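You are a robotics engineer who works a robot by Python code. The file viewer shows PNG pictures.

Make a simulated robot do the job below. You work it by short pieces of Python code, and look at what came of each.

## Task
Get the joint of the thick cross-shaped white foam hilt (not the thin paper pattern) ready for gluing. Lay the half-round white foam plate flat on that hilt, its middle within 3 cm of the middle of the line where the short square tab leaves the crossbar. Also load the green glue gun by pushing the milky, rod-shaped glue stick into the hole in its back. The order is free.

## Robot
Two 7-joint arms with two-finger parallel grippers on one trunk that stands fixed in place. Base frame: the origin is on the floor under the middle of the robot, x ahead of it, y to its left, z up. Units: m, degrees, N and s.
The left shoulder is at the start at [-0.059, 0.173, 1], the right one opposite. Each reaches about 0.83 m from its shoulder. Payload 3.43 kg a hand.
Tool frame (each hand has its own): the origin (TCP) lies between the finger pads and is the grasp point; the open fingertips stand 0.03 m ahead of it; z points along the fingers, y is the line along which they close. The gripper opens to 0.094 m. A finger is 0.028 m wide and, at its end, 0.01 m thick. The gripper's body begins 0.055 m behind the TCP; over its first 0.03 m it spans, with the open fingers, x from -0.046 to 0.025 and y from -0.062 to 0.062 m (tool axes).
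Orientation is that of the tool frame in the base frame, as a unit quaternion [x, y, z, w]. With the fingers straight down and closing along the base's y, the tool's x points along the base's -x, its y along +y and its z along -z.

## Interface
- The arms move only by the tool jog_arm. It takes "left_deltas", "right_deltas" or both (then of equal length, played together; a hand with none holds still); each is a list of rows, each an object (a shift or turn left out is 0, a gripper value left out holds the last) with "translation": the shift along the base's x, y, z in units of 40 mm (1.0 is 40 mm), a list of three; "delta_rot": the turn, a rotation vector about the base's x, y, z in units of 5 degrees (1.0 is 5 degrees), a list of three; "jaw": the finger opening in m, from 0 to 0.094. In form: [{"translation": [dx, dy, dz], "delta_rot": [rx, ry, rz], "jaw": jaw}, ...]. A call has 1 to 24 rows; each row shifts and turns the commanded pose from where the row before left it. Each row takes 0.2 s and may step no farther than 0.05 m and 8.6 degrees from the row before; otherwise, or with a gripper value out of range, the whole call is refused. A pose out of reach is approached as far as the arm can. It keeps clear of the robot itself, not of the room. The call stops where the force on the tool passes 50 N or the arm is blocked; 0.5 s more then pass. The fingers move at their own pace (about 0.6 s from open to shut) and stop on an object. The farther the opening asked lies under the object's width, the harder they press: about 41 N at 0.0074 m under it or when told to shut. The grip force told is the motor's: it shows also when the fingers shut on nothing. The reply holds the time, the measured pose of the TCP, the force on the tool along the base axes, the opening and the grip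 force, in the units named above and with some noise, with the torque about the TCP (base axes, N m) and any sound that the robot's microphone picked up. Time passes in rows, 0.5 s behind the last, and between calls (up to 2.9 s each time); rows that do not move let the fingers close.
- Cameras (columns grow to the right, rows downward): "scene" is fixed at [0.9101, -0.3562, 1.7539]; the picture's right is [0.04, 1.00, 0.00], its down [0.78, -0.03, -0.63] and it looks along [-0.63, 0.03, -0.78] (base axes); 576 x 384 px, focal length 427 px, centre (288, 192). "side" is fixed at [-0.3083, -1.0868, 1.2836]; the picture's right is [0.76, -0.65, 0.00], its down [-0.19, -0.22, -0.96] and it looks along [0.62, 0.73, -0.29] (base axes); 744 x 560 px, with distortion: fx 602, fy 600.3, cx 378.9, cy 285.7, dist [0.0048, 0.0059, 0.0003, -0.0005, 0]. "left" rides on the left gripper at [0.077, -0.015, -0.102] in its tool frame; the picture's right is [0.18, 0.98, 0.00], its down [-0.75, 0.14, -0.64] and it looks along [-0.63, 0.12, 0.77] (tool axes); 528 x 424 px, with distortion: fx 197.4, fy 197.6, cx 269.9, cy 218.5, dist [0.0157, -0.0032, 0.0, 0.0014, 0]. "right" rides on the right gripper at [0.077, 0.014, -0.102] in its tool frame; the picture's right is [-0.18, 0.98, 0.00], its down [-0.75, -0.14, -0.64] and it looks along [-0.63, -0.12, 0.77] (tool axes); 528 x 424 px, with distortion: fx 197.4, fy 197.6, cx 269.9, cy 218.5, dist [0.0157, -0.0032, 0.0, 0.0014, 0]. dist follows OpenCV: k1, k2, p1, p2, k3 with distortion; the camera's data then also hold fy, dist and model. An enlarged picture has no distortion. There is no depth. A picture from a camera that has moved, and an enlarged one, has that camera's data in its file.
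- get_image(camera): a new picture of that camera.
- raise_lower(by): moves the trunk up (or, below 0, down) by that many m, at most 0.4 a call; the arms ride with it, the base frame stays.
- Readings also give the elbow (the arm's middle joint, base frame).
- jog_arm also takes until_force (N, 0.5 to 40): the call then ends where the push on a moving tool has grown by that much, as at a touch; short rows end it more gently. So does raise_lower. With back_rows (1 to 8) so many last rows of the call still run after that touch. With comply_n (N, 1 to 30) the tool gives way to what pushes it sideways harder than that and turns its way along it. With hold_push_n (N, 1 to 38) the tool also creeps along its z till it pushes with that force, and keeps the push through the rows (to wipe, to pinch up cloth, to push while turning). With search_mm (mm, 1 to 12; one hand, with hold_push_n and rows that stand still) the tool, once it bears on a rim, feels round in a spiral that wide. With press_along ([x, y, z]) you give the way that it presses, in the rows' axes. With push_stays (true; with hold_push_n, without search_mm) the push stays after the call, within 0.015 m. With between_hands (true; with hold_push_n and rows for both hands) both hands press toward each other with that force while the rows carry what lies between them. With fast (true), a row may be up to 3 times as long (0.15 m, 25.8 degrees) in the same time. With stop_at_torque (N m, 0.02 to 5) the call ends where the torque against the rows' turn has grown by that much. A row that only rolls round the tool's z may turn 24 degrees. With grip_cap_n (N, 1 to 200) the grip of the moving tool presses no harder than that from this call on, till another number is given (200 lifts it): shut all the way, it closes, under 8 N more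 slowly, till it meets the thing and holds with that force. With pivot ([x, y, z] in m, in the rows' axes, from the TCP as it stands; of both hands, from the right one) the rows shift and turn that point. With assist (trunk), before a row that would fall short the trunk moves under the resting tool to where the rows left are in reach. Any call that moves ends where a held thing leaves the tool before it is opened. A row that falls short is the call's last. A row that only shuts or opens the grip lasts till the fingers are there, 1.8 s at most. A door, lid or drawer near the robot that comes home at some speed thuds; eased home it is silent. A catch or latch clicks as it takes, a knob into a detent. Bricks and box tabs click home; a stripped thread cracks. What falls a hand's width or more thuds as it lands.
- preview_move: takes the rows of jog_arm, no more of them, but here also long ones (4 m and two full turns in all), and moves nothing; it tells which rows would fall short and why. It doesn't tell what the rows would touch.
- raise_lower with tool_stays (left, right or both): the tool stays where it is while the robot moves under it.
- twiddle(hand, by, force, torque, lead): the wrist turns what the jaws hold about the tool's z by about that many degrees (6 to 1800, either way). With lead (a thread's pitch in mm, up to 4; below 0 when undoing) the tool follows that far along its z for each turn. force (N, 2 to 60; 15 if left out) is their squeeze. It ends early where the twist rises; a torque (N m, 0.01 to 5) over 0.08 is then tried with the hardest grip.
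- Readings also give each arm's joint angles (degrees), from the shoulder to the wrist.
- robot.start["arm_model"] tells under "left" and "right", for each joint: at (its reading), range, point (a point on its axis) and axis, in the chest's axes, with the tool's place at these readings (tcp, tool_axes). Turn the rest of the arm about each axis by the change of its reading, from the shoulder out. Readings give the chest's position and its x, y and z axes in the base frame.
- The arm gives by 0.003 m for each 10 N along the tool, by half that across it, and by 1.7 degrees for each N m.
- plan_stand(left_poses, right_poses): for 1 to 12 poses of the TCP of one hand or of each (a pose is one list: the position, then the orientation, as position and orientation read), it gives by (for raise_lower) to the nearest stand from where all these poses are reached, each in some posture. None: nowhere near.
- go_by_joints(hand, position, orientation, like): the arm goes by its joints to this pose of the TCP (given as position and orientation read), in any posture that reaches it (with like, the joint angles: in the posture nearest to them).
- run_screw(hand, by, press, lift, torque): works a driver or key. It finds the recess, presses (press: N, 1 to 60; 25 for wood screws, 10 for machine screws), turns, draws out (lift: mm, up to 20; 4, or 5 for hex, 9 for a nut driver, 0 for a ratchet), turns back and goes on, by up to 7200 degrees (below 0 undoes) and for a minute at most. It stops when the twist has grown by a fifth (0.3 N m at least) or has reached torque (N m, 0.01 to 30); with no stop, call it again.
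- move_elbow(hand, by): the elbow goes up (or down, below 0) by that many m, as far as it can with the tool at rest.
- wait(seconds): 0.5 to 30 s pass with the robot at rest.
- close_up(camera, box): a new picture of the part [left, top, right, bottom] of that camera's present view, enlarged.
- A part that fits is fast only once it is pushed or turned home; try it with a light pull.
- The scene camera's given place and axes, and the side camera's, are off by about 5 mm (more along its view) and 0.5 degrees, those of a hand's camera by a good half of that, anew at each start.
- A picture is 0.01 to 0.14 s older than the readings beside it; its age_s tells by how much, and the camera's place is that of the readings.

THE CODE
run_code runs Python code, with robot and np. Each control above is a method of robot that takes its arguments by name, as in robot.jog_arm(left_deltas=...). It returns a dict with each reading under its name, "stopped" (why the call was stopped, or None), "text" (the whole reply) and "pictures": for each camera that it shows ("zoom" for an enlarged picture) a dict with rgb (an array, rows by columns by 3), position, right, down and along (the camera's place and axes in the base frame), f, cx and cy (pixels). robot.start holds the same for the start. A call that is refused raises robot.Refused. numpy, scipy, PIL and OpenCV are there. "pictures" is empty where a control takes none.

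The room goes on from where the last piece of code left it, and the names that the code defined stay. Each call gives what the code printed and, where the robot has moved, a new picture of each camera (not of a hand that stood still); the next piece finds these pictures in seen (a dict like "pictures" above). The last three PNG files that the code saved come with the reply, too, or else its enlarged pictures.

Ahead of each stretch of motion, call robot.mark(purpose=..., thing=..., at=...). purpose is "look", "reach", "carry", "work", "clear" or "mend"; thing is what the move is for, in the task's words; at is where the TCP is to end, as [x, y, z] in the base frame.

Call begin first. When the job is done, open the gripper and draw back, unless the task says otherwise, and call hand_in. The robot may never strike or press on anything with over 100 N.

Request:
begin()

```text
The code runs in /workdir/runs/start0.
time: 0.0
left_position: [0.2961, -0.022, 1.2106]
left_orientation: [0.0, 1.0, -0.001, 0.0]
left_force: [-0.1, -0.3, 0.2]
left_wrist_torque: [0.01, -0.02, 0.0]
left_opening: 0.094
left_finger_force: 0.1
left_joint angles: [-55.3, 23.9, -9.8, 56.2, -16.8, 108.0, 40.4]
left_elbow: [0.0822, 0.1466, 1.2893]
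right_position: [0.2147, -0.2934, 1.2618]
right_orientation: [-0.001, 1.0, 0.0, 0.0]
right_force: [0.7, -0.4, -0.7]
right_wrist_torque: [0.0, 0.03, 0.03]
right_opening: 0.0942
right_finger_force: 0.0
right_joint angles: [11.9, -11.1, 19.5, 67.9, -19.0, 115.2, -3.3]
right_elbow: [-0.041, -0.2709, 1.3087]
trunk travel left (down, up): [-0.277, 0.059]
chest position: [-0.0889, -0.0, 1.0038]
chest axes: [[0.9893, 0.0002, -0.1458], [-0.0002, 1.0, 0.0], [0.1458, 0.0, 0.9893]]
at 0 s; pictures: scene, right, left, side
```

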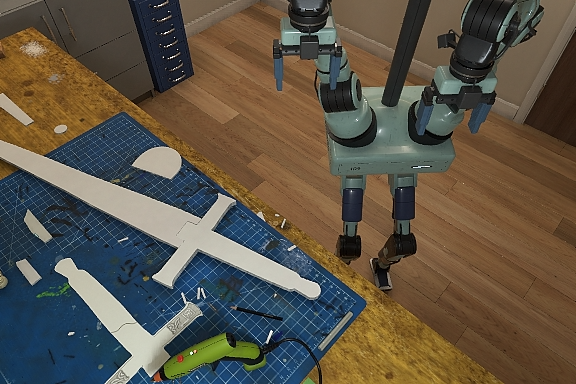

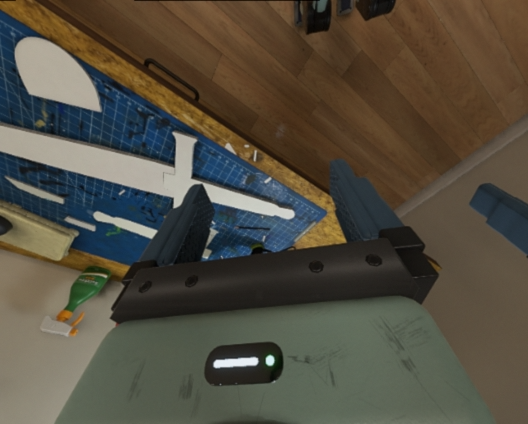

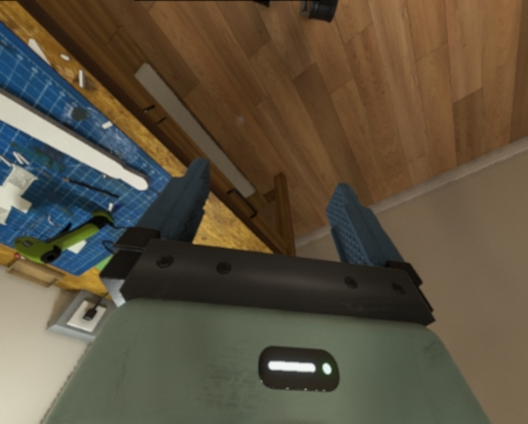

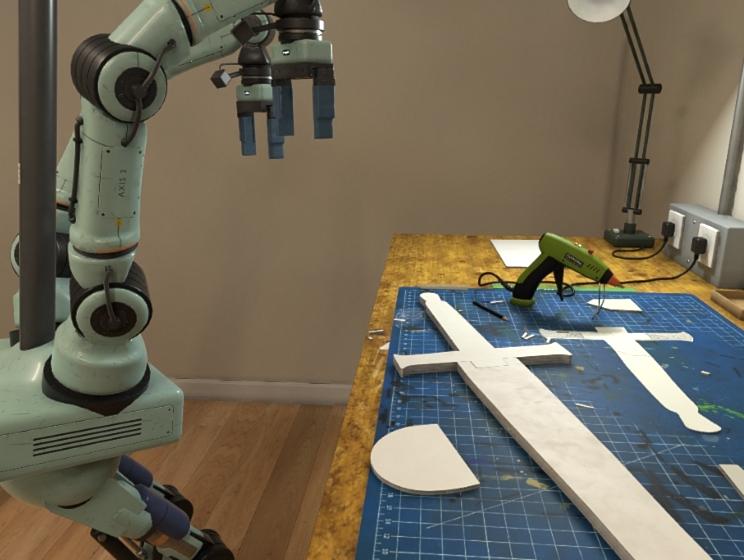

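```python
from PIL import Image
import cv2, json
print({k:v for k,v in robot.start.items() if k not in('pictures','text')})
for c,p in robot.start['pictures'].items():
    print(c,{k:v for k,v in p.items() if k!='rgb'})
def zoom(cam,box,name):
    r=robot.close_up(camera=cam,box=box)
    p=r['pictures']['zoom']
    Image.fromarray(p['rgb']).save(name)
    return p
z1=zoom('scene',[130,264,330,384],'z1.png')
z2=zoom('side',[460,200,660,350],'z2.png')
z3=zoom('scene',[110,130,330,300],'z3.png')
print({k:v for k,v in z1.items() if k!='rgb'},z1['rgb'].shape)
```

```text
{'stopped': None, 'time': 0.0, 'left_position': [0.2961, -0.022, 1.2106], 'left_orientation': [0.0, 1.0, -0.001, 0.0], 'left_force': [-0.1, -0.3, 0.2], 'left_wrist_torque': [0.01, -0.02, 0.0], 'left_opening': 0.094, 'left_finger_force': 0.1, 'left_joint angles': [-55.3, 23.9, -9.8, 56.2, -16.8, 108.0, 40.4], 'left_elbow': [0.0822, 0.1466, 1.2893], 'right_position': [0.2147, -0.2934, 1.2618], 'right_orientation': [-0.001, 1.0, 0.0, 0.0], 'right_force': [0.7, -0.4, -0.7], 'right_wrist_torque': [0.0, 0.03, 0.03], 'right_opening': 0.0942, 'right_finger_force': 0.0, 'right_joint angles': [11.9, -11.1, 19.5, 67.9, -19.0, 115.2, -3.3], 'right_elbow': [-0.041, -0.2709, 1.3087], 'trunk travel left (down, up)': [-0.277, 0.059], 'chest position': [-0.0889, -0.0, 1.0038], 'chest axes': [[0.9893, 0.0002, -0.1458], [-0.0002, 1.0, 0.0], [0.1458, 0.0, 0.9893]], 'arm_model': {'left': {'at': [-55.32, 23.93, -9.84, 56.22, -16.75, 108.01, 40.45], 'range': [[-129.0, 129.0], [-84.0, 118.0], [-147.0, 147.0], [2.0, 147.0], [-164.0, 164.0], [-115.0, 115.0], [-172.0, 172.0]], 'point': [[0.03, 0.1192, -0.1485], [0.03, 0.1734, 0.0], [0.0523, 0.1734, 0.0941], [0.1276, 0.1471, 0.3082], [0.1854, 0.1031, 0.3792], [0.3213, -0.0216, 0.4626],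 [0.3315, -0.0217, 0.3934]], 'axis': [[0.0, 0.3429, 0.9394], [0.8223, 0.5345, -0.1951], [-0.2308, 0.0, -0.973], [0.7213, 0.6711, -0.1712], [-0.6711, 0.6162, -0.4122], [0.6414, 0.7614, 0.094], [-0.1461, 0.0009, 0.9893]], 'slides': [False, False, False, False, False, False, False], 'tcp': [0.3512, -0.0218, 0.2598], 'tool_axes': [[-0.9893, -0.0007, -0.1461], [-0.0005, 1.0, -0.001], [0.1461, -0.0009, -0.9893]]}, 'right': {'at': [11.92, -11.08, 19.55, 67.93, -18.98, 115.16, -3.28], 'range': [[-129.0, 129.0], [-84.0, 118.0], [-147.0, 147.0], [2.0, 147.0], [-164.0, 164.0], [-115.0, 115.0], [-172.0, 172.0]], 'point': [[0.03, -0.1192, -0.1485], [0.03, -0.1734, 0.0], [0.0118, -0.2024, 0.0905], [0.0039, -0.2676, 0.3093], [0.064, -0.2832, 0.3898], [0.2323, -0.2936, 0.5016], [0.2426, -0.2936, 0.4324]], 'axis': [[0.0, 0.3429, -0.9394], [0.2066, 0.9191, 0.3355], [-0.1881, -0.2992, 0.9355], [-0.1266, 0.9519, 0.279], [0.8319, -0.0513, 0.5525], [0.056, 0.9984, 0.0084], [0.146, 0.0001, -0.9893]], 'slides': [False, False, False, False, False, False, False], 'tcp': [0.2623, -0.2935, 0.2988], 'tool_axes': [[-0.9893, -0.0005, -0.146], [-0.0005, 1.0, 0.0], [0.146, 0.0001, -0.9893]]}}}
scene {'position': array([ 0.9101, -0.3562,  1.7539]), 'right': array([0.0405, 0.9992, 0.    ]), 'down': array([ 0.7793, -0.0316, -0.6259]), 'along': array([-0.6254,  0.0254, -0.7799]), 'f': 427.1, 'cx': 288.0, 'cy': 192.0, 'age_s': 0.061}
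right {'position': array([ 0.1381, -0.2783,  1.3634]), 'right': array([1.845e-01, 9.828e-01, 2.000e-04]), 'down': array([ 0.7544, -0.1417,  0.641 ]), 'along': array([ 0.63  , -0.1181, -0.7676]), 'f': 197.4, 'cx': 269.9, 'cy': 218.5, 'fy': 197.6, 'dist': array([ 0.0157, -0.0032,  0.    ,  0.0014,  0.    ]), 'model': 'radial', 'age_s': 0.042}
left {'position': array([ 0.2201, -0.0371,  1.3105]), 'right': array([-1.842e-01,  9.828e-01, -7.000e-04]), 'down': array([0.7529, 0.1417, 0.6427]), 'along': array([ 0.6317,  0.1178, -0.7662]), 'f': 197.4, 'cx': 269.9, 'cy': 218.5, 'fy': 197.6, 'dist': array([ 0.0157, -0.0032,  0.    ,  0.0014,  0.    ]), 'model': 'radial', 'age_s': 0.046}
side {'position': array([-0.3083, -1.0868,  1.2836]), 'right': array([ 0.7587, -0.6514,  0.    ]), 'down': array([-0.1885, -0.2195, -0.9572]), 'along': array([ 0.6236,  0.7263, -0.2894]), 'f': 602.0, 'cx': 378.9, 'cy': 285.7, 'fy': 600.3, 'dist': array([ 0.0048,  0.0059,  0.0003, -0.0005,  0.    ]), 'model': 'radial', 'age_s': 0.044}
{'position': array([ 0.9101, -0.3562,  1.7539]), 'right': array([0.0405, 0.9992, 0.    ]), 'down': array([ 0.7793, -0.0316, -0.6259]), 'along': array([-0.6254,  0.0254, -0.7799]), 'f': 1229.9, 'cx': 455.0, 'cy': -169.0, 'age_s': 0.061} (384, 576, 3)
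at 0 s; pictures: z1.png, z2.png, z3.png
```

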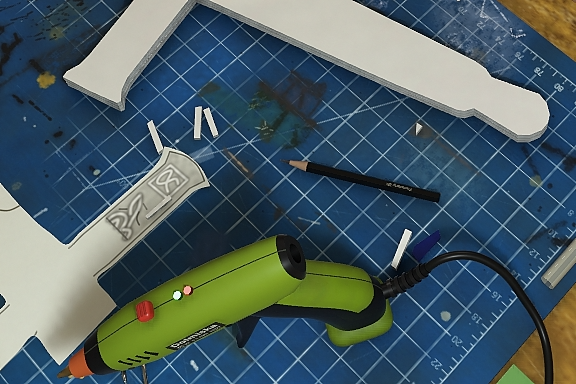

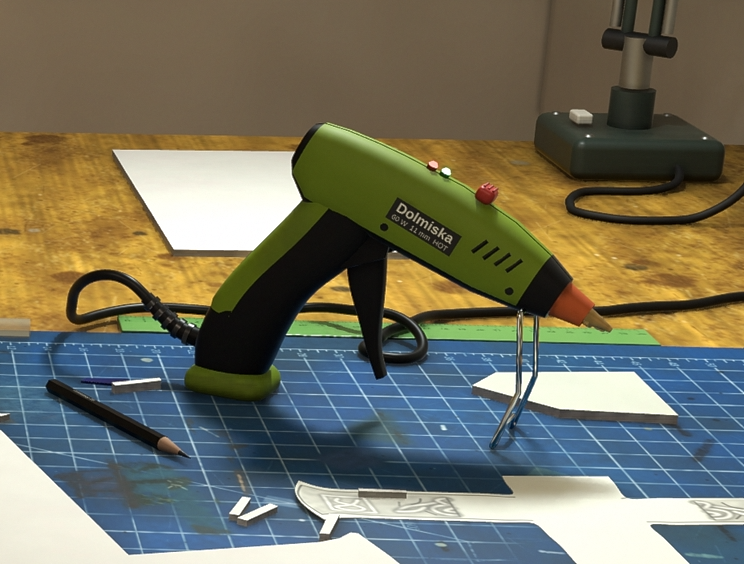

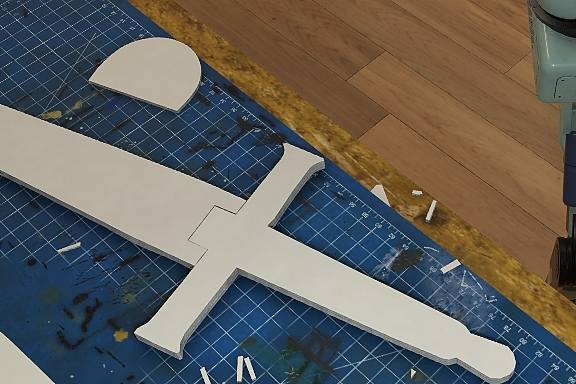

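```python
z4=zoom('scene',[288,298,384,362],'z4.png')
z5=zoom('side',[385,250,509,343],'z5.png')
z6=zoom('scene',[184,320,280,384],'z6.png')
```

```text
at 0 s; pictures: z4.png, z5.png, z6.png
```

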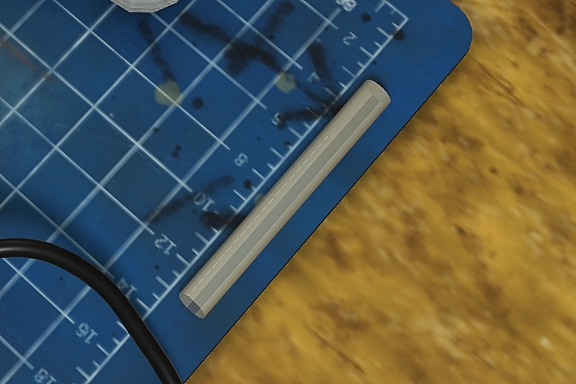

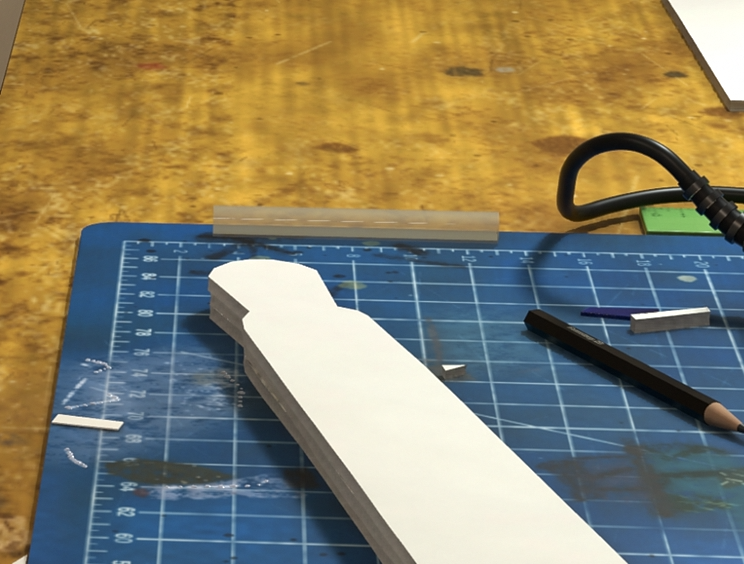

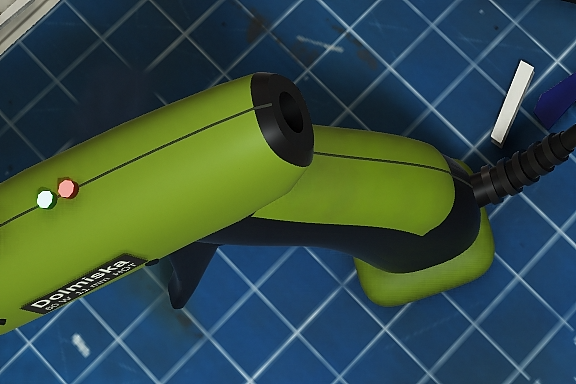

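```python
from scipy.spatial.transform import Rotation as Rot
np.set_printoptions(precision=4,suppress=True)
def ray(p,uv):
    fy=p.get('fy',p['f'])
    x=(uv[0]-p['cx'])/p['f']; y=(uv[1]-p['cy'])/fy
    if p.get('dist') is not None:
        K=np.array([[p['f'],0,p['cx']],[0,fy,p['cy']],[0,0,1.]])
        x,y=cv2.undistortPoints(np.array([[uv]],float),K,np.array(p['dist'],float))[0,0]
    d=np.array(p['right'])*x+np.array(p['down'])*y+np.array(p['along'])
    return np.array(p['position'],float),d/np.linalg.norm(d)
def proj(p,X):
    d=np.array(X,float)-p['position']
    c=np.array([d@p['right'],d@p['down'],d@p['along']])
    fy=p.get('fy',p['f'])
    K=np.array([[p['f'],0,p['cx']],[0,fy,p['cy']],[0,0,1.]])
    dist=np.array(p['dist'],float) if p.get('dist') is not None else np.zeros(5)
    return cv2.projectPoints(c.reshape(1,3),np.zeros(3),np.zeros(3),K,dist)[0][0,0]
def tri(*obs):
    A=np.zeros((3,3));b=np.zeros(3);rs=[]
    for p,uv in obs:
        o,d=ray(p,uv);M=np.eye(3)-np.outer(d,d);A+=M;b+=M@o;rs.append((o,M))
    X=np.linalg.solve(A,b)
    return X,[round(float(np.linalg.norm(M@(X-o)))*1000,1) for o,M in rs]
def onz(p,uv,z):
    o,d=ray(p,uv);return o+d*(z-o[2])/d[2]
print('stick A',tri((z4,(376,92)),(z5,(213,222))))
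print('stick B',tri((z4,(193,305)),(z5,(499,227))))
print('grid corner',tri((z4,(408,19)),(z5,(124,241))))
print('pencil tip',tri((z1,(283,161)),(z2,(191,458))))
print('led red',tri((z6,(68,187)),(z2,(433,164))))
print('led green',tri((z6,(45,198)),(z2,(446,171))))
print('nozzle',tri((z1,(58,375)),(z2,(611,329))))
z7=zoom('side',[360,405,500,510],'z7.png')
z8=zoom('scene',[110,130,206,194],'z8.png')
z9=zoom('side',[380,280,600,445],'z9.png')
```

```text
stick A (array([ 0.5594, -0.2125,  0.9103]), [0.1, 0.1])
stick B (array([ 0.6302, -0.2827,  0.9111]), [1.1, 1.1])
grid corner (array([ 0.531 , -0.1968,  0.9053]), [0.2, 0.2])
pencil tip (array([ 0.5346, -0.4677,  0.9074]), [2.2, 2.2])
led red (array([ 0.6686, -0.5016,  1.0385]), [2.3, 2.3])
led green (array([ 0.6703, -0.5081,  1.0358]), [2.2, 2.2])
nozzle (array([ 0.6929, -0.5896,  0.9688]), [2.5, 2.5])
at 0 s; pictures: z7.png, z8.png, z9.png
```

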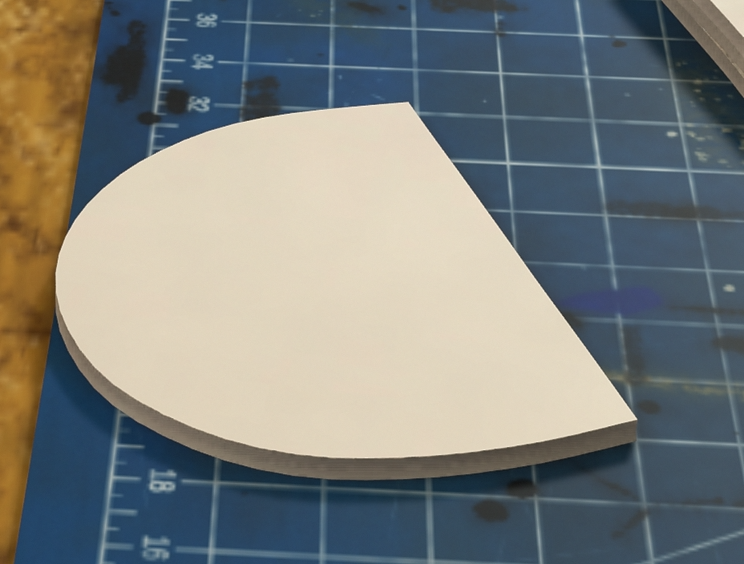

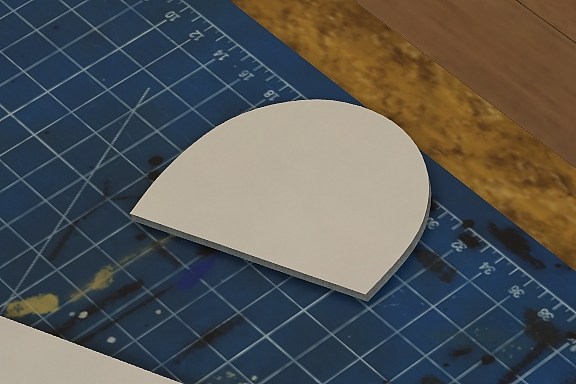

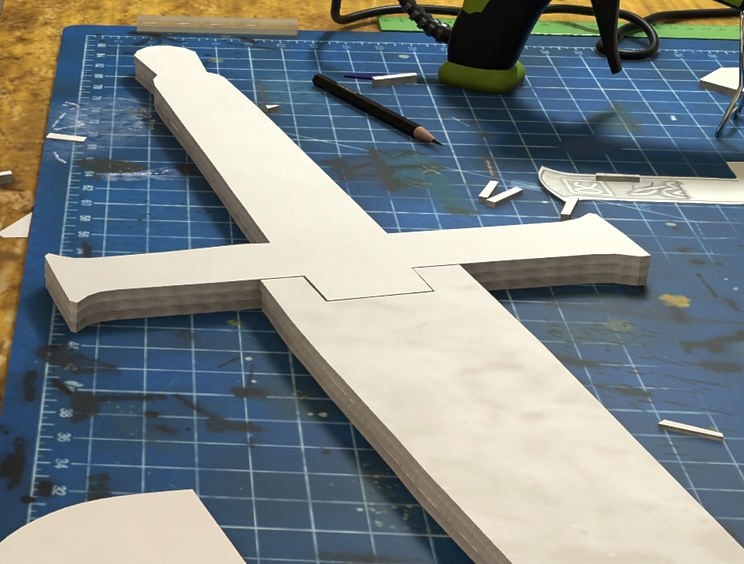

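```python
print('plate c1',tri((z8,(131,213)),(z7,(637,419))))
print('plate c1 bottom',tri((z8,(133,221)),(z7,(636,441))))
print('plate c2',tri((z8,(365,294)),(z7,(409,102))))
z10=zoom('scene',[146,205,242,269],'z10.png')
z11=zoom('side',[430,320,554,413],'z11.png')
```

```text
plate c1 (array([ 0.1225, -0.7443,  0.9053]), [1.4, 1.4])
plate c1 bottom (array([ 0.1227, -0.7446,  0.9003]), [1.1, 1.1])
plate c2 (array([ 0.1753, -0.6325,  0.9066]), [0.5, 0.5])
at 0 s; pictures: z10.png, z11.png
```

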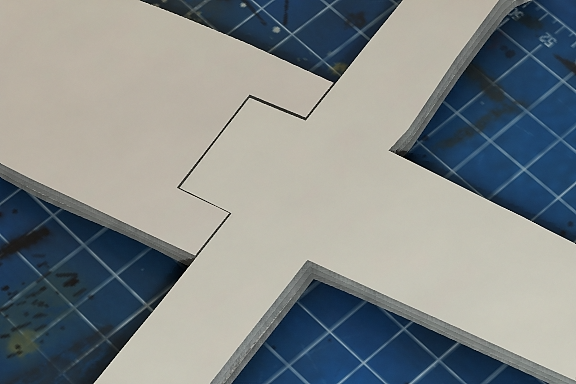

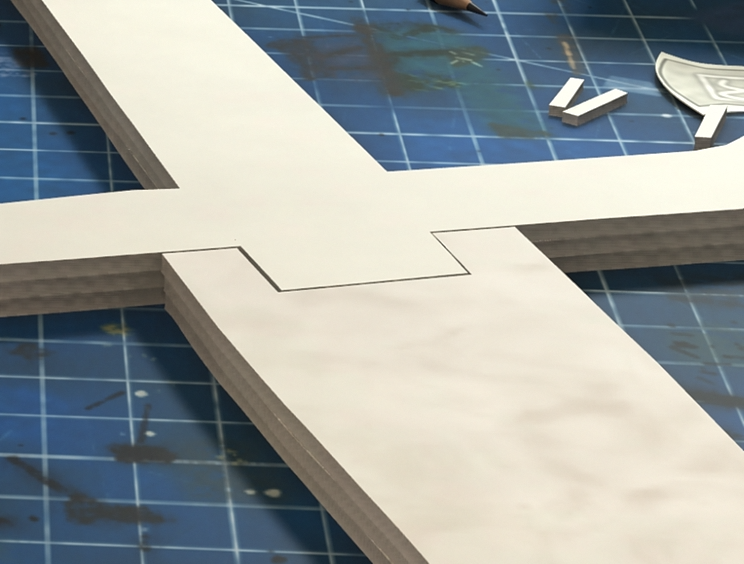

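```python
t1=tri((z10,(306,119)),(z11,(240,248)));t2=tri((z10,(230,213)),(z11,(431,233)))
t3=tri((z10,(250,96)),(z11,(279,291)));t4=tri((z10,(178,187)),(z11,(470,274)))
print(t1,t2,t3,t4,sep='\n')
print('mid',(t1[0]+t2[0])/2)
print(tri((z10,(390,151)),(z11,(179,188))),tri((z10,(309,261)),(z11,(387,171))))
def outline(p,z,seed):
    im=p['rgb'].astype(int)
    m=((im.min(2)>140)&(im.max(2)-im.min(2)<60)).astype(np.uint8)
    m=cv2.morphologyEx(m,cv2.MORPH_OPEN,np.ones((3,3),np.uint8))
    n,l=cv2.connectedComponents(m);m=(l==l[seed[1],seed[0]]).astype(np.uint8)
    c=max(cv2.findContours(m,cv2.RETR_EXTERNAL,cv2.CHAIN_APPROX_NONE)[0],key=len)[:,0]
    return np.array([onz(p,uv,z) for uv in c])
o1=outline(z8,0.906,(300,200));o2=outline(z7,0.906,(300,300))
for o in (o1,o2):
    M=cv2.moments((o[:,:2]*1000).astype(np.float32));print('centroid',M['m10']/M['m00'],M['m01']/M['m00'],M['m00'])
    for a in range(0,180,10):
        d=np.array([np.cos(np.radians(a)),np.sin(np.radians(a))]);s=o[:,:2]@d;print(a,round((s.max()-s.min())*1000,1),end='; ')
    print()
```

```text
(array([ 0.3309, -0.5488,  0.9176]), [1.0, 1.0])
(array([ 0.3736, -0.574 ,  0.9178]), [1.1, 1.1])
(array([ 0.3188, -0.5719,  0.9176]), [0.8, 0.8])
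(array([ 0.3611, -0.5955,  0.9178]), [1.3, 1.3])
mid [ 0.3523 -0.5614  0.9177]
(array([ 0.3474, -0.5143,  0.9179]), [0.6, 0.6]) (array([ 0.3964, -0.5417,  0.918 ]), [1.1, 1.1])
centroid 109.41558212498073 -669.9515869709396 10332.169932165416
0 120.0; 10 126.1; 20 130.4; 30 132.7; 40 132.3; 50 129.7; 60 126.6; 70 127.6; 80 130.6; 90 131.5; 100 130.8; 110 128.4; 120 124.1; 130 118.0; 140 110.6; 150 101.7; 160 102.1; 170 112.0; 
centroid 109.41741246923057 -670.5745919048612 10943.560986978584
0 123.8; 10 130.2; 20 134.6; 30 136.7; 40 136.4; 50 133.5; 60 130.3; 70 131.1; 80 134.3; 90 135.3; 100 134.6; 110 131.8; 120 127.5; 130 121.2; 140 113.3; 150 104.2; 160 105.2; 170 115.4;
at 0 s; pictures: none, as the robot has not moved
```

```python
def zoomq(cam,box):
    return robot.close_up(camera=cam,box=box)['pictures']['zoom']
SZ=[zoomq('scene',[x,y,x+144,y+96]) for x,y in [(0,120),(100,105),(0,200),(100,190),(200,200),(0,288),(110,288),(230,288)]]
DZ=[zoomq('side',[x,y,x+186,y+140]) for x,y in [(372,280),(558,280),(352,420),(558,420)]]
# initial mat frame
A=onz(z4,(408,19),0.903); B=onz(z8,(178,0),0.903)
print(A,B)
def matpt(m,u,v):
    c,s=np.cos(m[3]),np.sin(m[3])
    return np.stack([m[0]+c*u+s*v, m[1]+s*u-c*v, m[2]+0*u],-1)   # v runs towards the robot's right
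def projN(p,X):
    d=np.array(X,float).reshape(-1,3)-p['position']
    c=np.stack([d@p['right'],d@p['down'],d@p['along']],1)
    x=c[:,0]/c[:,2];y=c[:,1]/c[:,2]
    if p.get('dist') is not None:
        k1,k2,p1,p2,k3=p['dist'];r2=x*x+y*y;k=1+k1*r2+k2*r2*r2+k3*r2**3
        x,y=x*k+2*p1*x*y+p2*(r2+2*x*x),y*k+p1*(r2+2*y*y)+2*p2*x*y
    return np.stack([x*p['f']+p['cx'],y*p.get('fy',p['f'])+p['cy']],1).reshape(np.shape(X)[:-1]+(2,))
def rect(p,m,u0,u1,v0,v1,res):
    U,V=np.meshgrid(np.arange(u0,u1,res),np.arange(v0,v1,res))
    uv=projN(p,matpt(m,U,V)).astype(np.float32)
    return cv2.remap(p['rgb'],uv[...,0],uv[...,1],cv2.INTER_LINEAR)
m0=np.array([0.531,-0.1968,0.903,np.radians(-43)])
ims=[]
for Z in (SZ,DZ):
    im=np.max([rect(p,m0,-0.08,0.6,-0.05,0.9,0.001) for p in Z],0); ims.append(im)
Image.fromarray(np.hstack(ims)).save('r.png')
```

```text
[ 0.5301 -0.1965  0.903 ] [-0.0193 -0.7478  0.903 ]
at 0 s; pictures: r.png
```

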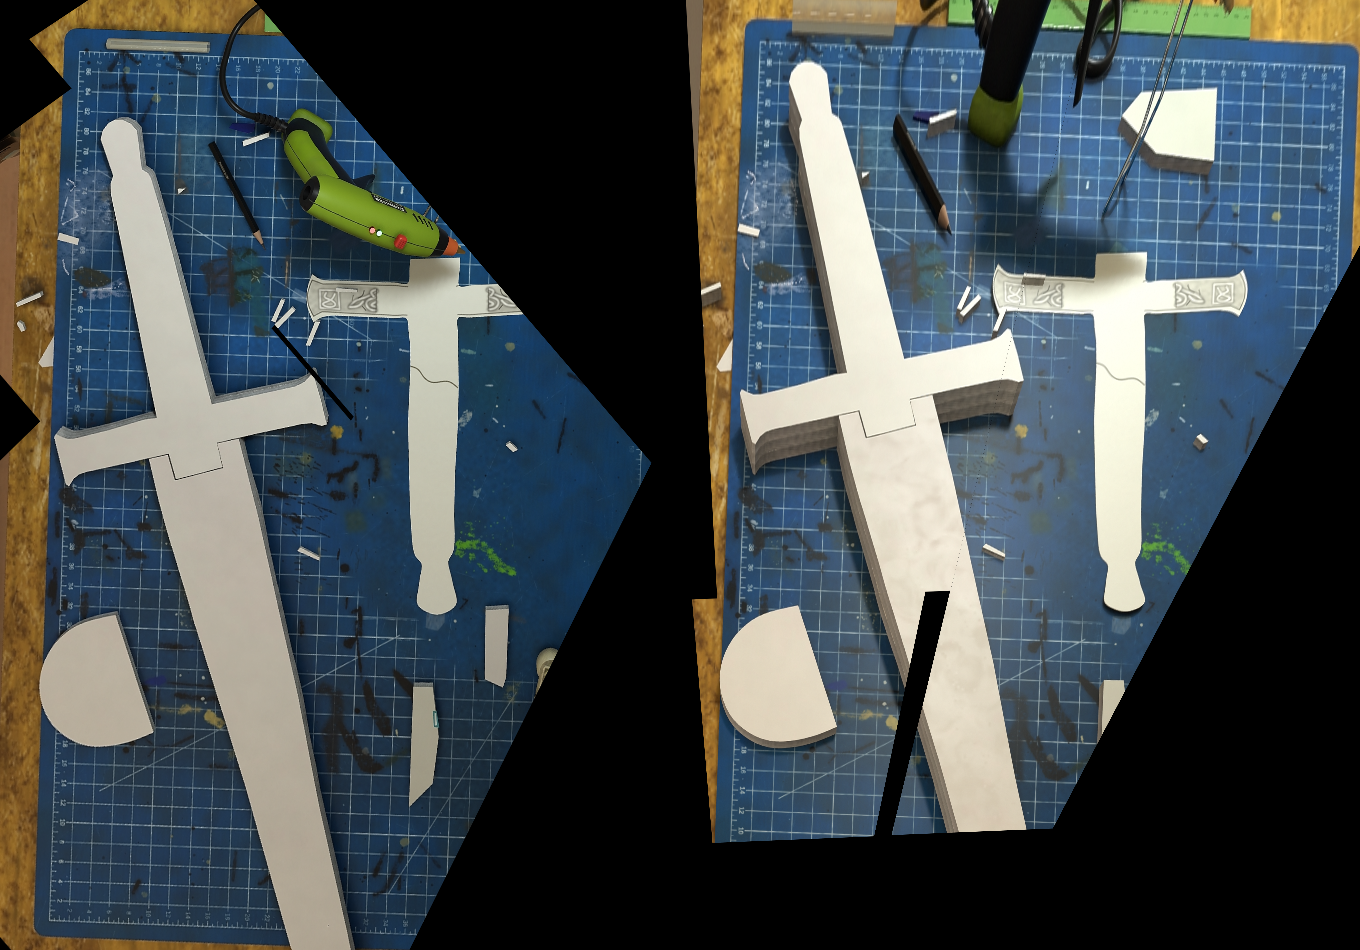

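```python
from scipy.optimize import least_squares
from scipy.ndimage import gaussian_filter1d
def corr(p,c):
    q=dict(p);R=Rot.from_rotvec(c[3:6]).as_matrix()
    q['position']=np.array(p['position'])+c[:3]
    M=np.stack([p['right'],p['down'],p['along']],1);u,s,vt=np.linalg.svd(M);M=R@u@vt
    q['right'],q['down'],q['along']=M.T
    return q
m1=np.array([0.5301,-0.1965,0.903,np.radians(-45)])
f=lambda x,y:matpt(m0,np.array(-0.08+x/1000),np.array(-0.05+y/1000))
S0=robot.start['pictures']['scene'];D0=robot.start['pictures']['side']
manS=[(z4,(408,19),(0,0)),(S0,projN(S0,f(49,920)),(0,0.87))]
manD=[(z5,(124,241),(0,0)),(D0,projN(D0,f(665,64)),(0.57,0)),(z7,(216,483),(0.02,0.69)),(z7,(111,479),(0,0.69)),(z7,(164,22),(0,0.51))]
def fitcam(obs,m,w=1.):
    def r(c):
        return np.concatenate([w*(projN(corr(p,c),matpt(m,np.array(g[0]),np.array(g[1])))-uv) for p,uv,g in obs]+[c[:3]/0.005,c[3:]/0.009])
    s=least_squares(r,np.zeros(6),loss='soft_l1');return s.x,np.sqrt(np.mean(s.fun[:-6]**2))/w
def detect(p,c,m,win=0.006,res=0.0002):
    q=corr(p,c);out=[];H,W=p['rgb'].shape[:2]
    for u in np.arange(0.02,0.561,0.02):
        for v in np.arange(0.03,0.86,0.02):
            cs=projN(q,matpt(m,np.array([u-win,u+win,u-win,u+win]),np.array([v-win,v-win,v+win,v+win])))
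            if cs.min()<1 or cs[:,0].max()>W-2 or cs[:,1].max()>H-2: continue
            im=rect(q,m,u-win,u+win,v-win,v+win,res).astype(float)
            if np.mean(im[...,2]-im[...,0]>15)<0.98: continue
            g=im[...,1];o=[]
            for ax in (0,1):
                pr=gaussian_filter1d(np.median(g,ax),2);pr=pr-np.median(pr);k=pr.argmax()
                if pr[k]<12 or k<7 or k>len(pr)-8: break
                w=np.clip(pr[k-7:k+8]-pr[k]*0.3,0,None);o.append((k-7+(w@np.arange(15))/w.sum())*res-win)
            if len(o)==2: out.append((p,projN(q,matpt(m,np.array(u+o[0]),np.array(v+o[1]))),(u,v)))
    return out
cS,e=fitcam(manS,m1);print(cS,e)
cD,e=fitcam(manD,m1);print(cD,e)
for it in range(2):
    oS=sum([detect(p,cS,m1) for p in SZ],[]);oD=sum([detect(p,cD,m1) for p in DZ],[])
    cS,e=fitcam(oS,m1,3);print(len(oS),cS,e)
    cD,e=fitcam(oD,m1,3);print(len(oD),cD,e)
za=zoom('scene',[260,40,356,104],'za.png')
zb=zoom('scene',[405,85,501,149],'zb.png')
zc=zoom('side',[225,75,349,168],'zc.png')
```

```text
[-0.0001 -0.     -0.0001 -0.     -0.     -0.0002] 0.009478672647759086
[ 0.0109  0.0066  0.004  -0.0044  0.0065  0.0028] 1.8848214090530258
176 [ 0.0137  0.0108  0.0029 -0.0038  0.0048  0.0026] 0.14360559873477807
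106 [ 0.0114  0.0098 -0.0044 -0.0014 -0.0016  0.0022] 0.34014144920479716
382 [ 0.0139  0.0107  0.0031 -0.0036  0.0047  0.0025] 0.27330813947683436
276 [ 0.0114  0.0098 -0.0043 -0.0013 -0.0014  0.0022] 0.361712704794744
at 0 s; pictures: za.png, zb.png, zc.png
```

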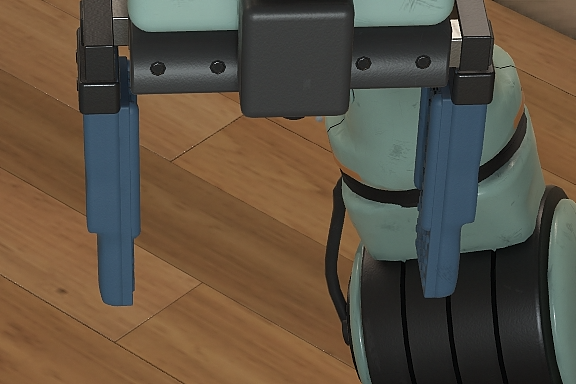

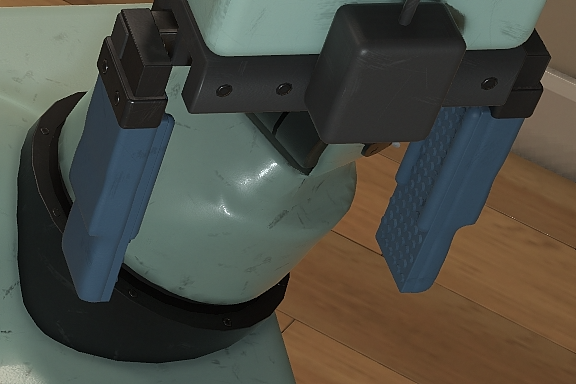

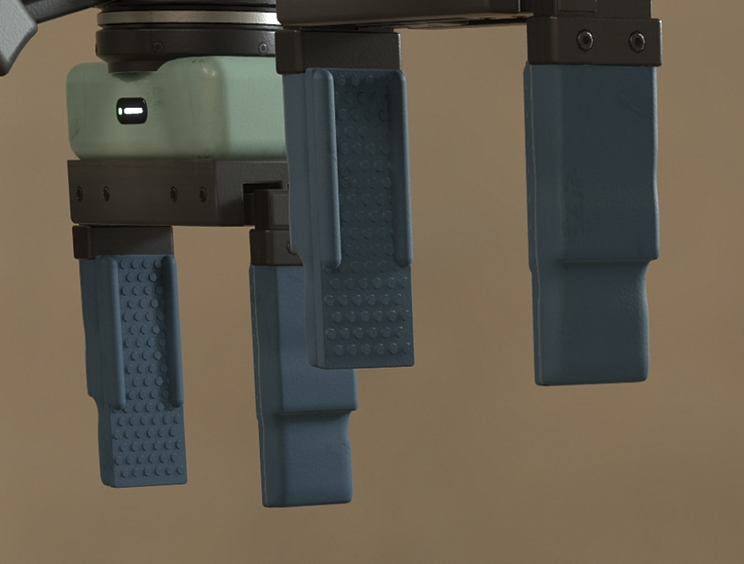

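```python
pr=np.array(robot.start['right_position']);pl=np.array(robot.start['left_position'])
fS=[(za,(133,305),pr+[.014,-.047,-.03]),(za,(424,297),pr+[.014,.047,-.03]),(zb,(110,301),pl+[.014,-.047,-.03]),(zb,(401,293),pl+[.014,.047,-.03]),(zb,(376,237),pl+[-.014,.047,-.03])]
fD=[(zc,(323,368),pr+[-.014,.047,-.03]),(zc,(414,365),pr+[.014,.047,-.03]),(zc,(112,487),pl+[-.014,.047,-.03]),(zc,(187,484),pl+[.014,.047,-.03])]
def grp(obs):
    d={}
    for p,uv,g in obs: d.setdefault(id(p),[p,[],[]]);d[id(p)][1].append(uv);d[id(p)][2].append(g)
    return [(p,np.array(a),np.array(b)) for p,a,b in d.values()]
gS,gD=grp(oS),grp(oD)
def res(x,parts=False):
    cs,cd,m=x[:6],x[6:12],x[12:16];o=[];o2=[]
    for G,F,c in((gS,fS,cs),(gD,fD,cd)):
        for p,uv,g in G:o.append(((projN(corr(p,c),matpt(m,g[:,0],g[:,1]))-uv)/0.3).ravel())
        for p,uv,X in F:o2.append((projN(corr(p,c),X)-uv)/3)
        o+= [c[:3]/0.005,c[3:]/0.009]
    return np.array(o2)*3 if parts else np.concatenate(o+o2)
s=least_squares(res,np.r_[cS,cD,m1],loss='soft_l1',x_scale=0.001)
cS,cD,mat=s.x[:6],s.x[6:12],s.x[12:]
print(cS,cD,mat,np.degrees(mat[3]));print(res(s.x,True))
print(np.sqrt(np.diag(np.linalg.inv(s.jac.T@s.jac))))
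S=lambda p:corr(p,cS);D=lambda p:corr(p,cD)
print('stick A',tri((S(z4),(376,92)),(D(z5),(213,222))))
print('stick B',tri((S(z4),(193,305)),(D(z5),(499,227))))
print('grid corner',tri((S(z4),(408,19)),(D(z5),(124,241))))
print('pencil tip',tri((S(z1),(283,161)),(D(z2),(191,458))))
print('led red',tri((S(z6),(68,187)),(D(z2),(433,164))))
print('led green',tri((S(z6),(45,198)),(D(z2),(446,171))))
print('nozzle',tri((S(z1),(58,375)),(D(z2),(611,329))))
print('plate c1',tri((S(z8),(131,213)),(D(z7),(637,419))))
print('plate c1 bottom',tri((S(z8),(133,221)),(D(z7),(636,441))))
print('plate c2',tri((S(z8),(365,294)),(D(z7),(409,102))))
t1=tri((S(z10),(306,119)),(D(z11),(240,248)));t2=tri((S(z10),(230,213)),(D(z11),(431,233)));print(t1,t2)
```

```text
[-0.0002  0.0037  0.0038 -0.0037  0.0047  0.005 ] [-0.0007 -0.0003 -0.0036 -0.0013 -0.0014  0.0047] [ 0.5157 -0.2045  0.9037 -0.7829] -44.854302508654975
[[ 4.2205  0.4575]
 [ 0.07    1.1714]
 [ 2.469  -0.9829]
 [-1.4023 -0.9011]
 [-2.2052 -3.1341]
 [ 0.3827  1.1317]
 [ 0.4853  0.823 ]
 [ 0.9018 -0.1252]
 [ 0.4004 -1.3943]]
[0.0007 0.0016 0.0004 0.0001 0.0001 0.0022 0.0021 0.0013 0.0004 0.0001
 0.     0.0022 0.0005 0.0008 0.0004 0.0022]
stick A (array([ 0.5517, -0.2126,  0.9083]), [0.0, 0.0])
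stick B (array([ 0.623 , -0.2826,  0.909 ]), [0.6, 0.6])
grid corner (array([ 0.5231, -0.1971,  0.9034]), [0.1, 0.1])
pencil tip (array([ 0.5271, -0.4691,  0.9063]), [1.1, 1.1])
led red (array([ 0.6623, -0.5017,  1.0366]), [0.4, 0.4])
led green (array([ 0.6641, -0.5083,  1.034 ]), [0.3, 0.3])
nozzle (array([ 0.6872, -0.5898,  0.9676]), [0.1, 0.1])
plate c1 (array([ 0.114 , -0.7498,  0.9082]), [0.3, 0.3])
plate c1 bottom (array([ 0.1141, -0.7501,  0.9033]), [0.1, 0.1])
plate c2 (array([ 0.1664, -0.6376,  0.9083]), [0.2, 0.2])
(array([ 0.3223, -0.5524,  0.9176]), [0.4, 0.4]) (array([ 0.3653, -0.5772,  0.9177]), [0.1, 0.1])
at 0 s; pictures: none, as the robot has not moved
```

```python
c1=np.array([0.114,-0.7498,0.9082]);c2=np.array([0.1664,-0.6376,0.9082])
pe=(c2-c1)/np.linalg.norm(c2-c1);pn=np.array([-pe[1],pe[0],0]);pm=(c1+c2)/2
print(np.linalg.norm(c2-c1),pe,pn,pm)
def rect2(p,O,a,b,ra,rb,res):
    U,V=np.meshgrid(np.arange(ra[0],ra[1],res),np.arange(rb[1],rb[0],-res))
    uv=projN(p,O+U[...,None]*a+V[...,None]*b).astype(np.float32)
    return cv2.remap(p['rgb'],uv[...,0],uv[...,1],cv2.INTER_LINEAR)
i1=rect2(S(z8),pm,pe,pn,(-.08,.08),(-.02,.14),.00025);i2=rect2(D(z7),pm,pe,pn,(-.08,.08),(-.02,.14),.00025)
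Image.fromarray(np.hstack([i1,i2])).save('r.png')
for im in (i1,i2):
    row=[]
    for x in range(-60,61,5):
        col=im[:,int((x+80)*4)].astype(int);thr=(col[440,0]+40)/2
        k=440
        while col[k,0]>thr and col[k,2]>100:k-=1
        k2=440
        while col[k2,0]>thr+20:k2+=1
        row.append((x,140-k/4,140-k2/4))
    print(row)
zd=zoom('side',[510,220,634,313],'zd.png')
ze=zoom('scene',[145,320,241,384],'ze.png')
```

```text
0.12383295199582386 [0.4232 0.9061 0.    ] [-0.9061  0.4232  0.    ] [ 0.1402 -0.6937  0.9082]
[(-60, 56.0, 0.0), (-55, 68.5, 0.0), (-50, 75.75, -0.25), (-45, 81.25, -0.25), (-40, 85.5, 0.0), (-35, 89.25, 0.0), (-30, 92.0, 0.0), (-25, 94.5, 0.0), (-20, 96.0, 0.0), (-15, 97.25, 0.0), (-10, 98.0, 0.0), (-5, 98.25, 0.0), (0, 98.0, -0.25), (5, 97.75, 0.0), (10, 96.75, 0.0), (15, 95.75, 0.0), (20, 94.0, 0.0), (25, 91.75, 0.0), (30, 89.0, 0.0), (35, 85.75, -0.25), (40, 81.75, 0.0), (45, 77.0, 0.25), (50, 71.25, 0.0), (55, 63.5, 0.0), (60, 53.0, 0.25)]
[(-60, 54.5, -0.5), (-55, 67.5, -0.5), (-50, 75.0, -0.5), (-45, 80.75, -0.25), (-40, 85.0, -0.25), (-35, 88.75, -0.25), (-30, 92.0, -0.25), (-25, 94.25, -0.25), (-20, 96.0, -0.25), (-15, 97.0, -0.25), (-10, 97.75, -0.25), (-5, 98.0, -0.25), (0, 98.0, -0.25), (5, 97.75, -0.25), (10, 96.75, -0.25), (15, 95.5, -0.25), (20, 93.75, -0.25), (25, 91.5, -0.25), (30, 89.0, -0.25), (35, 85.75, -0.25), (40, 81.75, -0.25), (45, 77.0, -0.25), (50, 71.25, -0.25), (55, 63.75, -0.25), (60, 53.0, -0.25)]
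at 0 s; pictures: r.png, zd.png, ze.png
```

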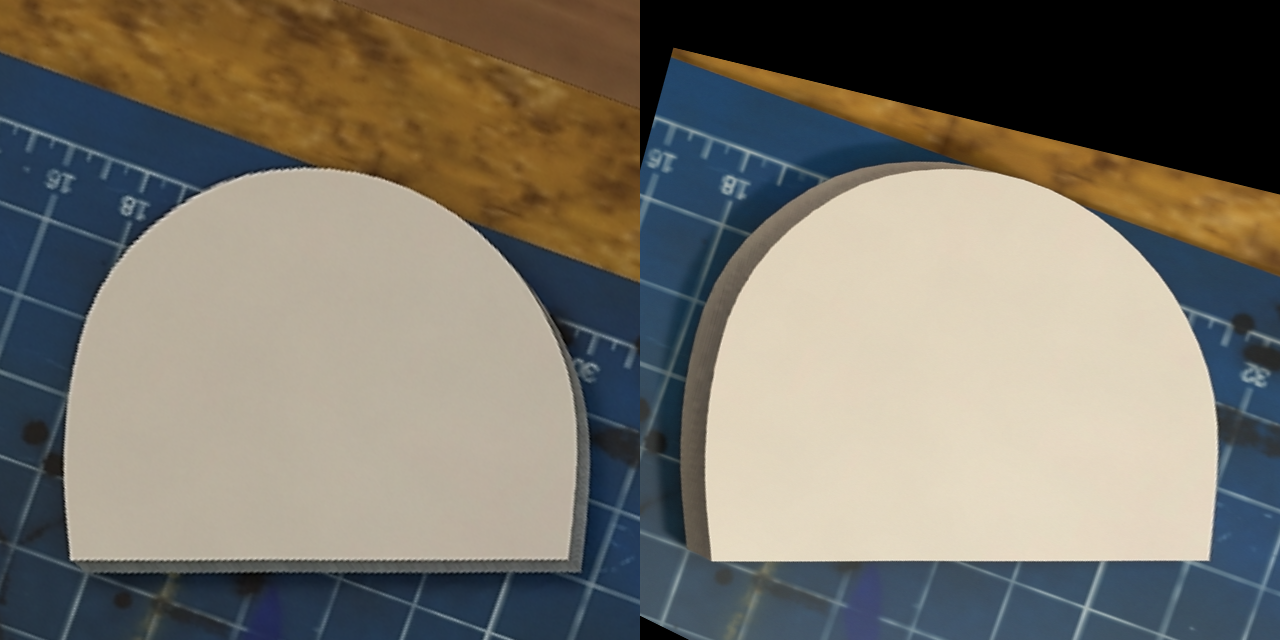

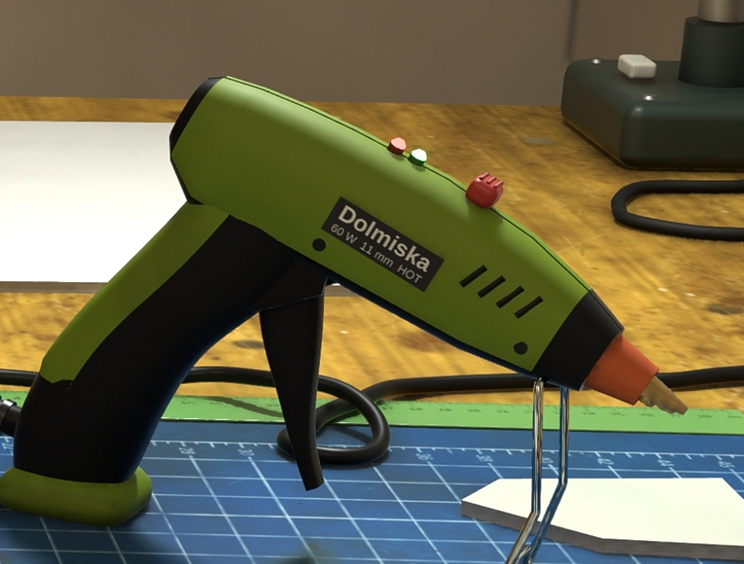

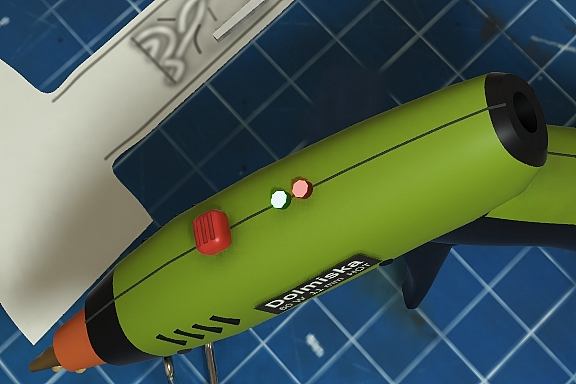

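```python
pts={'noz':((29,368),(686,410)),'ledR':((302,187),(398,142)),'ledG':((279,198),(419,153)),'seamback':((487,110),(226,77)),'seamfront':((113,298),(592,289)),'orangetop':((86,322),(623,329))}
G={}
for k,(a,b) in pts.items():
    X,e=tri((S(ze),a),(D(zd),b));G[k]=X;print(k,X,e)
X,e=tri((S(z6),(478,188)),(D(z2),(197,338)));print('cord',X,e)
P=np.array(list(G.values()))[:,:2];u,s_,vt=np.linalg.svd(P-P.mean(0));gh=np.r_[vt[0]*np.sign(vt[0][0]),0];gn=np.array([-gh[1],gh[0],0]);g0=np.r_[P.mean(0),0]
print(gh,np.degrees(np.arctan2(gh[1],gh[0])),(P-P.mean(0))@gn[:2])
def onplane(p,uv,O,n):
    o,d=ray(p,uv);return o+d*((O-o)@n)/(d@n)
hole=onplane(S(ze),(525,112),g0,gn);print('hole',hole,projN(D(zd),hole))
ax=G['noz']-hole;print(np.linalg.norm(ax));ax/=np.linalg.norm(ax);print(ax,np.degrees(np.arcsin(ax[2])))
O=np.r_[hole[:2],0.903]
i1=rect2(D(z2),O,gh,np.array([0,0,1.]),(-.1,.2),(-.02,.2),.0004)
for x in np.arange(-.1,.2,.02):cv2.line(i1,(int((x+.1)/.0004),0),(int((x+.1)/.0004),600),(255,0,255) if abs(x)>1e-4 else (255,0,0),1)
for z in np.arange(0,.2,.02):cv2.line(i1,(0,int((.2-z)/.0004)),(800,int((.2-z)/.0004)),(255,0,255),1)
Image.fromarray(i1).save('r.png')
im=ze['rgb'][55:185,450:576].astype(float);im=(255*(im/255)**0.45).astype(np.uint8)
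Image.fromarray(cv2.resize(im,None,fx=6,fy=6,interpolation=cv2.INTER_CUBIC)).save('r2.png')
```

```text
noz [ 0.6878 -0.5901  0.9673] [0.1, 0.1]
ledR [ 0.6623 -0.5017  1.0368] [0.4, 0.4]
ledG [ 0.6642 -0.5082  1.0343] [0.3, 0.3]
seamback [ 0.6476 -0.4494  1.0506] [0.3, 0.3]
seamfront [ 0.6791 -0.5602  0.9997] [0.6, 0.6]
orangetop [ 0.6821 -0.5699  0.9889] [0.5, 0.5]
cord [ 0.63   -0.3928  0.9278] [0.3, 0.3]
[ 0.275  -0.9615  0.    ] -74.0402860945128 [ 0.     -0.0001 -0.0001  0.0001 -0.0001  0.0002]
hole [ 0.6447 -0.4398  1.0406] [191.0122 104.4861]
0.17274464435940157
[ 0.2492 -0.8705 -0.4245] -25.118653086830086
at 0 s; pictures: r.png, r2.png
```

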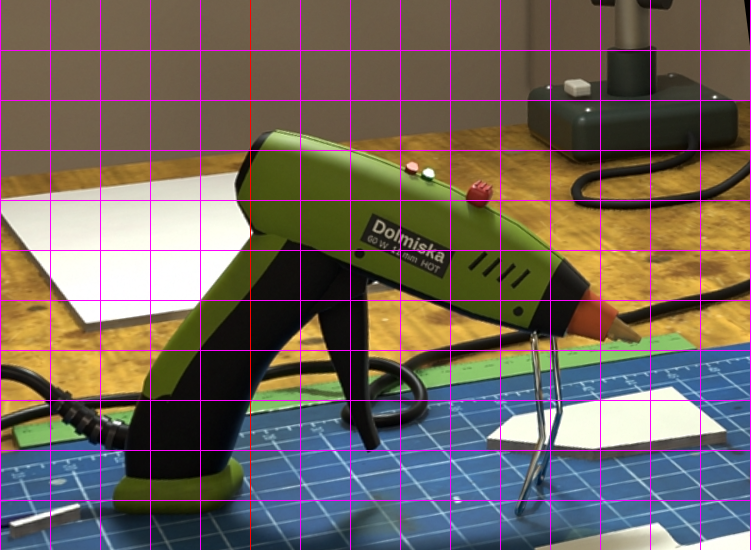

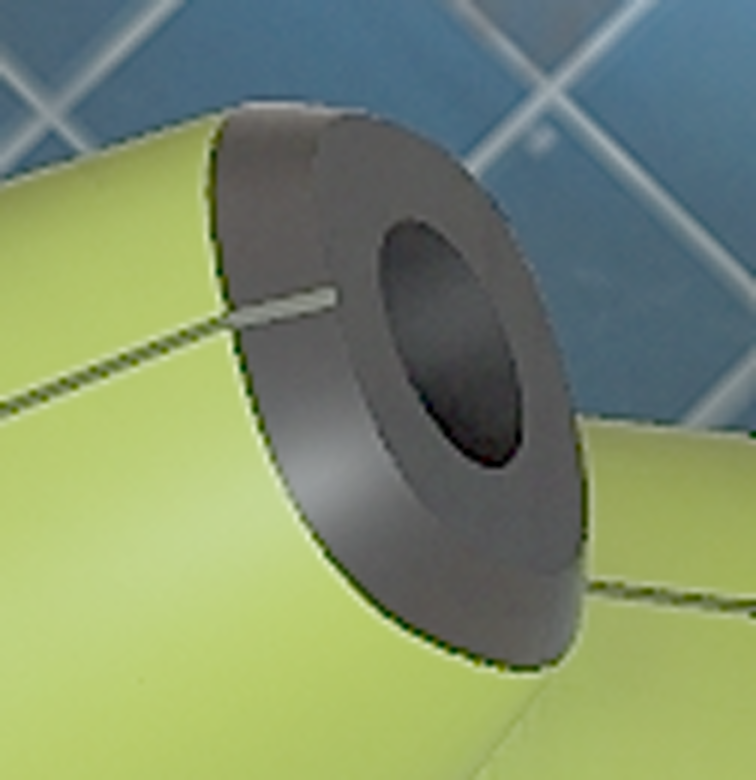

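```python
ell=np.array([(412,218),(388,236),(381,270),(392,340),(425,410),(465,455),(497,468),(517,448),(523,410),(510,340),(478,272),(442,230)])/6-0.42+[450,55]
gu=np.cross(ax,gn);gu*=np.sign(gu[2])
E=np.array([onplane(S(ze),e,hole,ax)-hole for e in ell]);E2=np.c_[E@gn,E@gu]*1000;print(E2.round(1).tolist(),np.linalg.norm(E2,axis=1))
def unit(v):v=np.array(v,float);return v/np.linalg.norm(v)
def frame(z,y):
    z=unit(z);y=unit(np.array(y)-z*(np.array(y)@z));return np.stack([np.cross(y,z),y,z],1)
def quat(R):return Rot.from_matrix(R).as_quat().tolist()
def pose(p,R):return [float(v) for v in p]+quat(R)
def ps(**k):
    try:
        r=robot.plan_stand(**k);return r['text']
    except robot.Refused as e:return str(e)
sA=np.array([0.5517,-0.2126,0.9086]);sB=np.array([0.623,-0.2826,0.9086]);sd=unit(sB-sA);sn=np.array([-sd[1],sd[0],0])
Z=np.array([0,0,1.])
for t in (0,30,45,60):
    z=-Z*np.cos(np.radians(t))+sd*np.sin(np.radians(t))
    print('stick tilt',t,'L',ps(left_poses=[pose(sA+0.015*sd-0.02*z,frame(z,sn))]),'R',ps(right_poses=[pose(sA+0.015*sd-0.02*z,frame(z,sn))]))
for t in (0,30):
    z=ax*np.cos(np.radians(t))-gu*np.sin(np.radians(t))
    print('insert',t,'L',ps(left_poses=[pose(hole-0.05*ax,frame(z,gn))]),'R',ps(right_poses=[pose(hole-0.05*ax,frame(z,gn))]))
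```

```text
[[-6.1, 1.0], [-4.6, 3.9], [-2.6, 5.4], [1.0, 6.0], [4.2, 4.4], [5.8, 1.5], [5.8, -1.4], [4.3, -4.0], [2.1, -5.6], [-1.5, -6.0], [-4.6, -4.4], [-6.1, -1.8]] [6.1952 6.0021 5.9877 6.1014 6.0536 5.9579 5.9999 5.8823 5.9601 6.2007
 6.3766 6.375 ]
stick tilt 0 L by: None R by: None
stick tilt 30 L by: None R by: 0.0
stick tilt 45 L by: 0.0 R by: 0.0
stick tilt 60 L by: 0.0 R by: 0.0
insert 0 L by: None R by: None
insert 30 L by: None R by: None
at 0 s; pictures: scene, side
```

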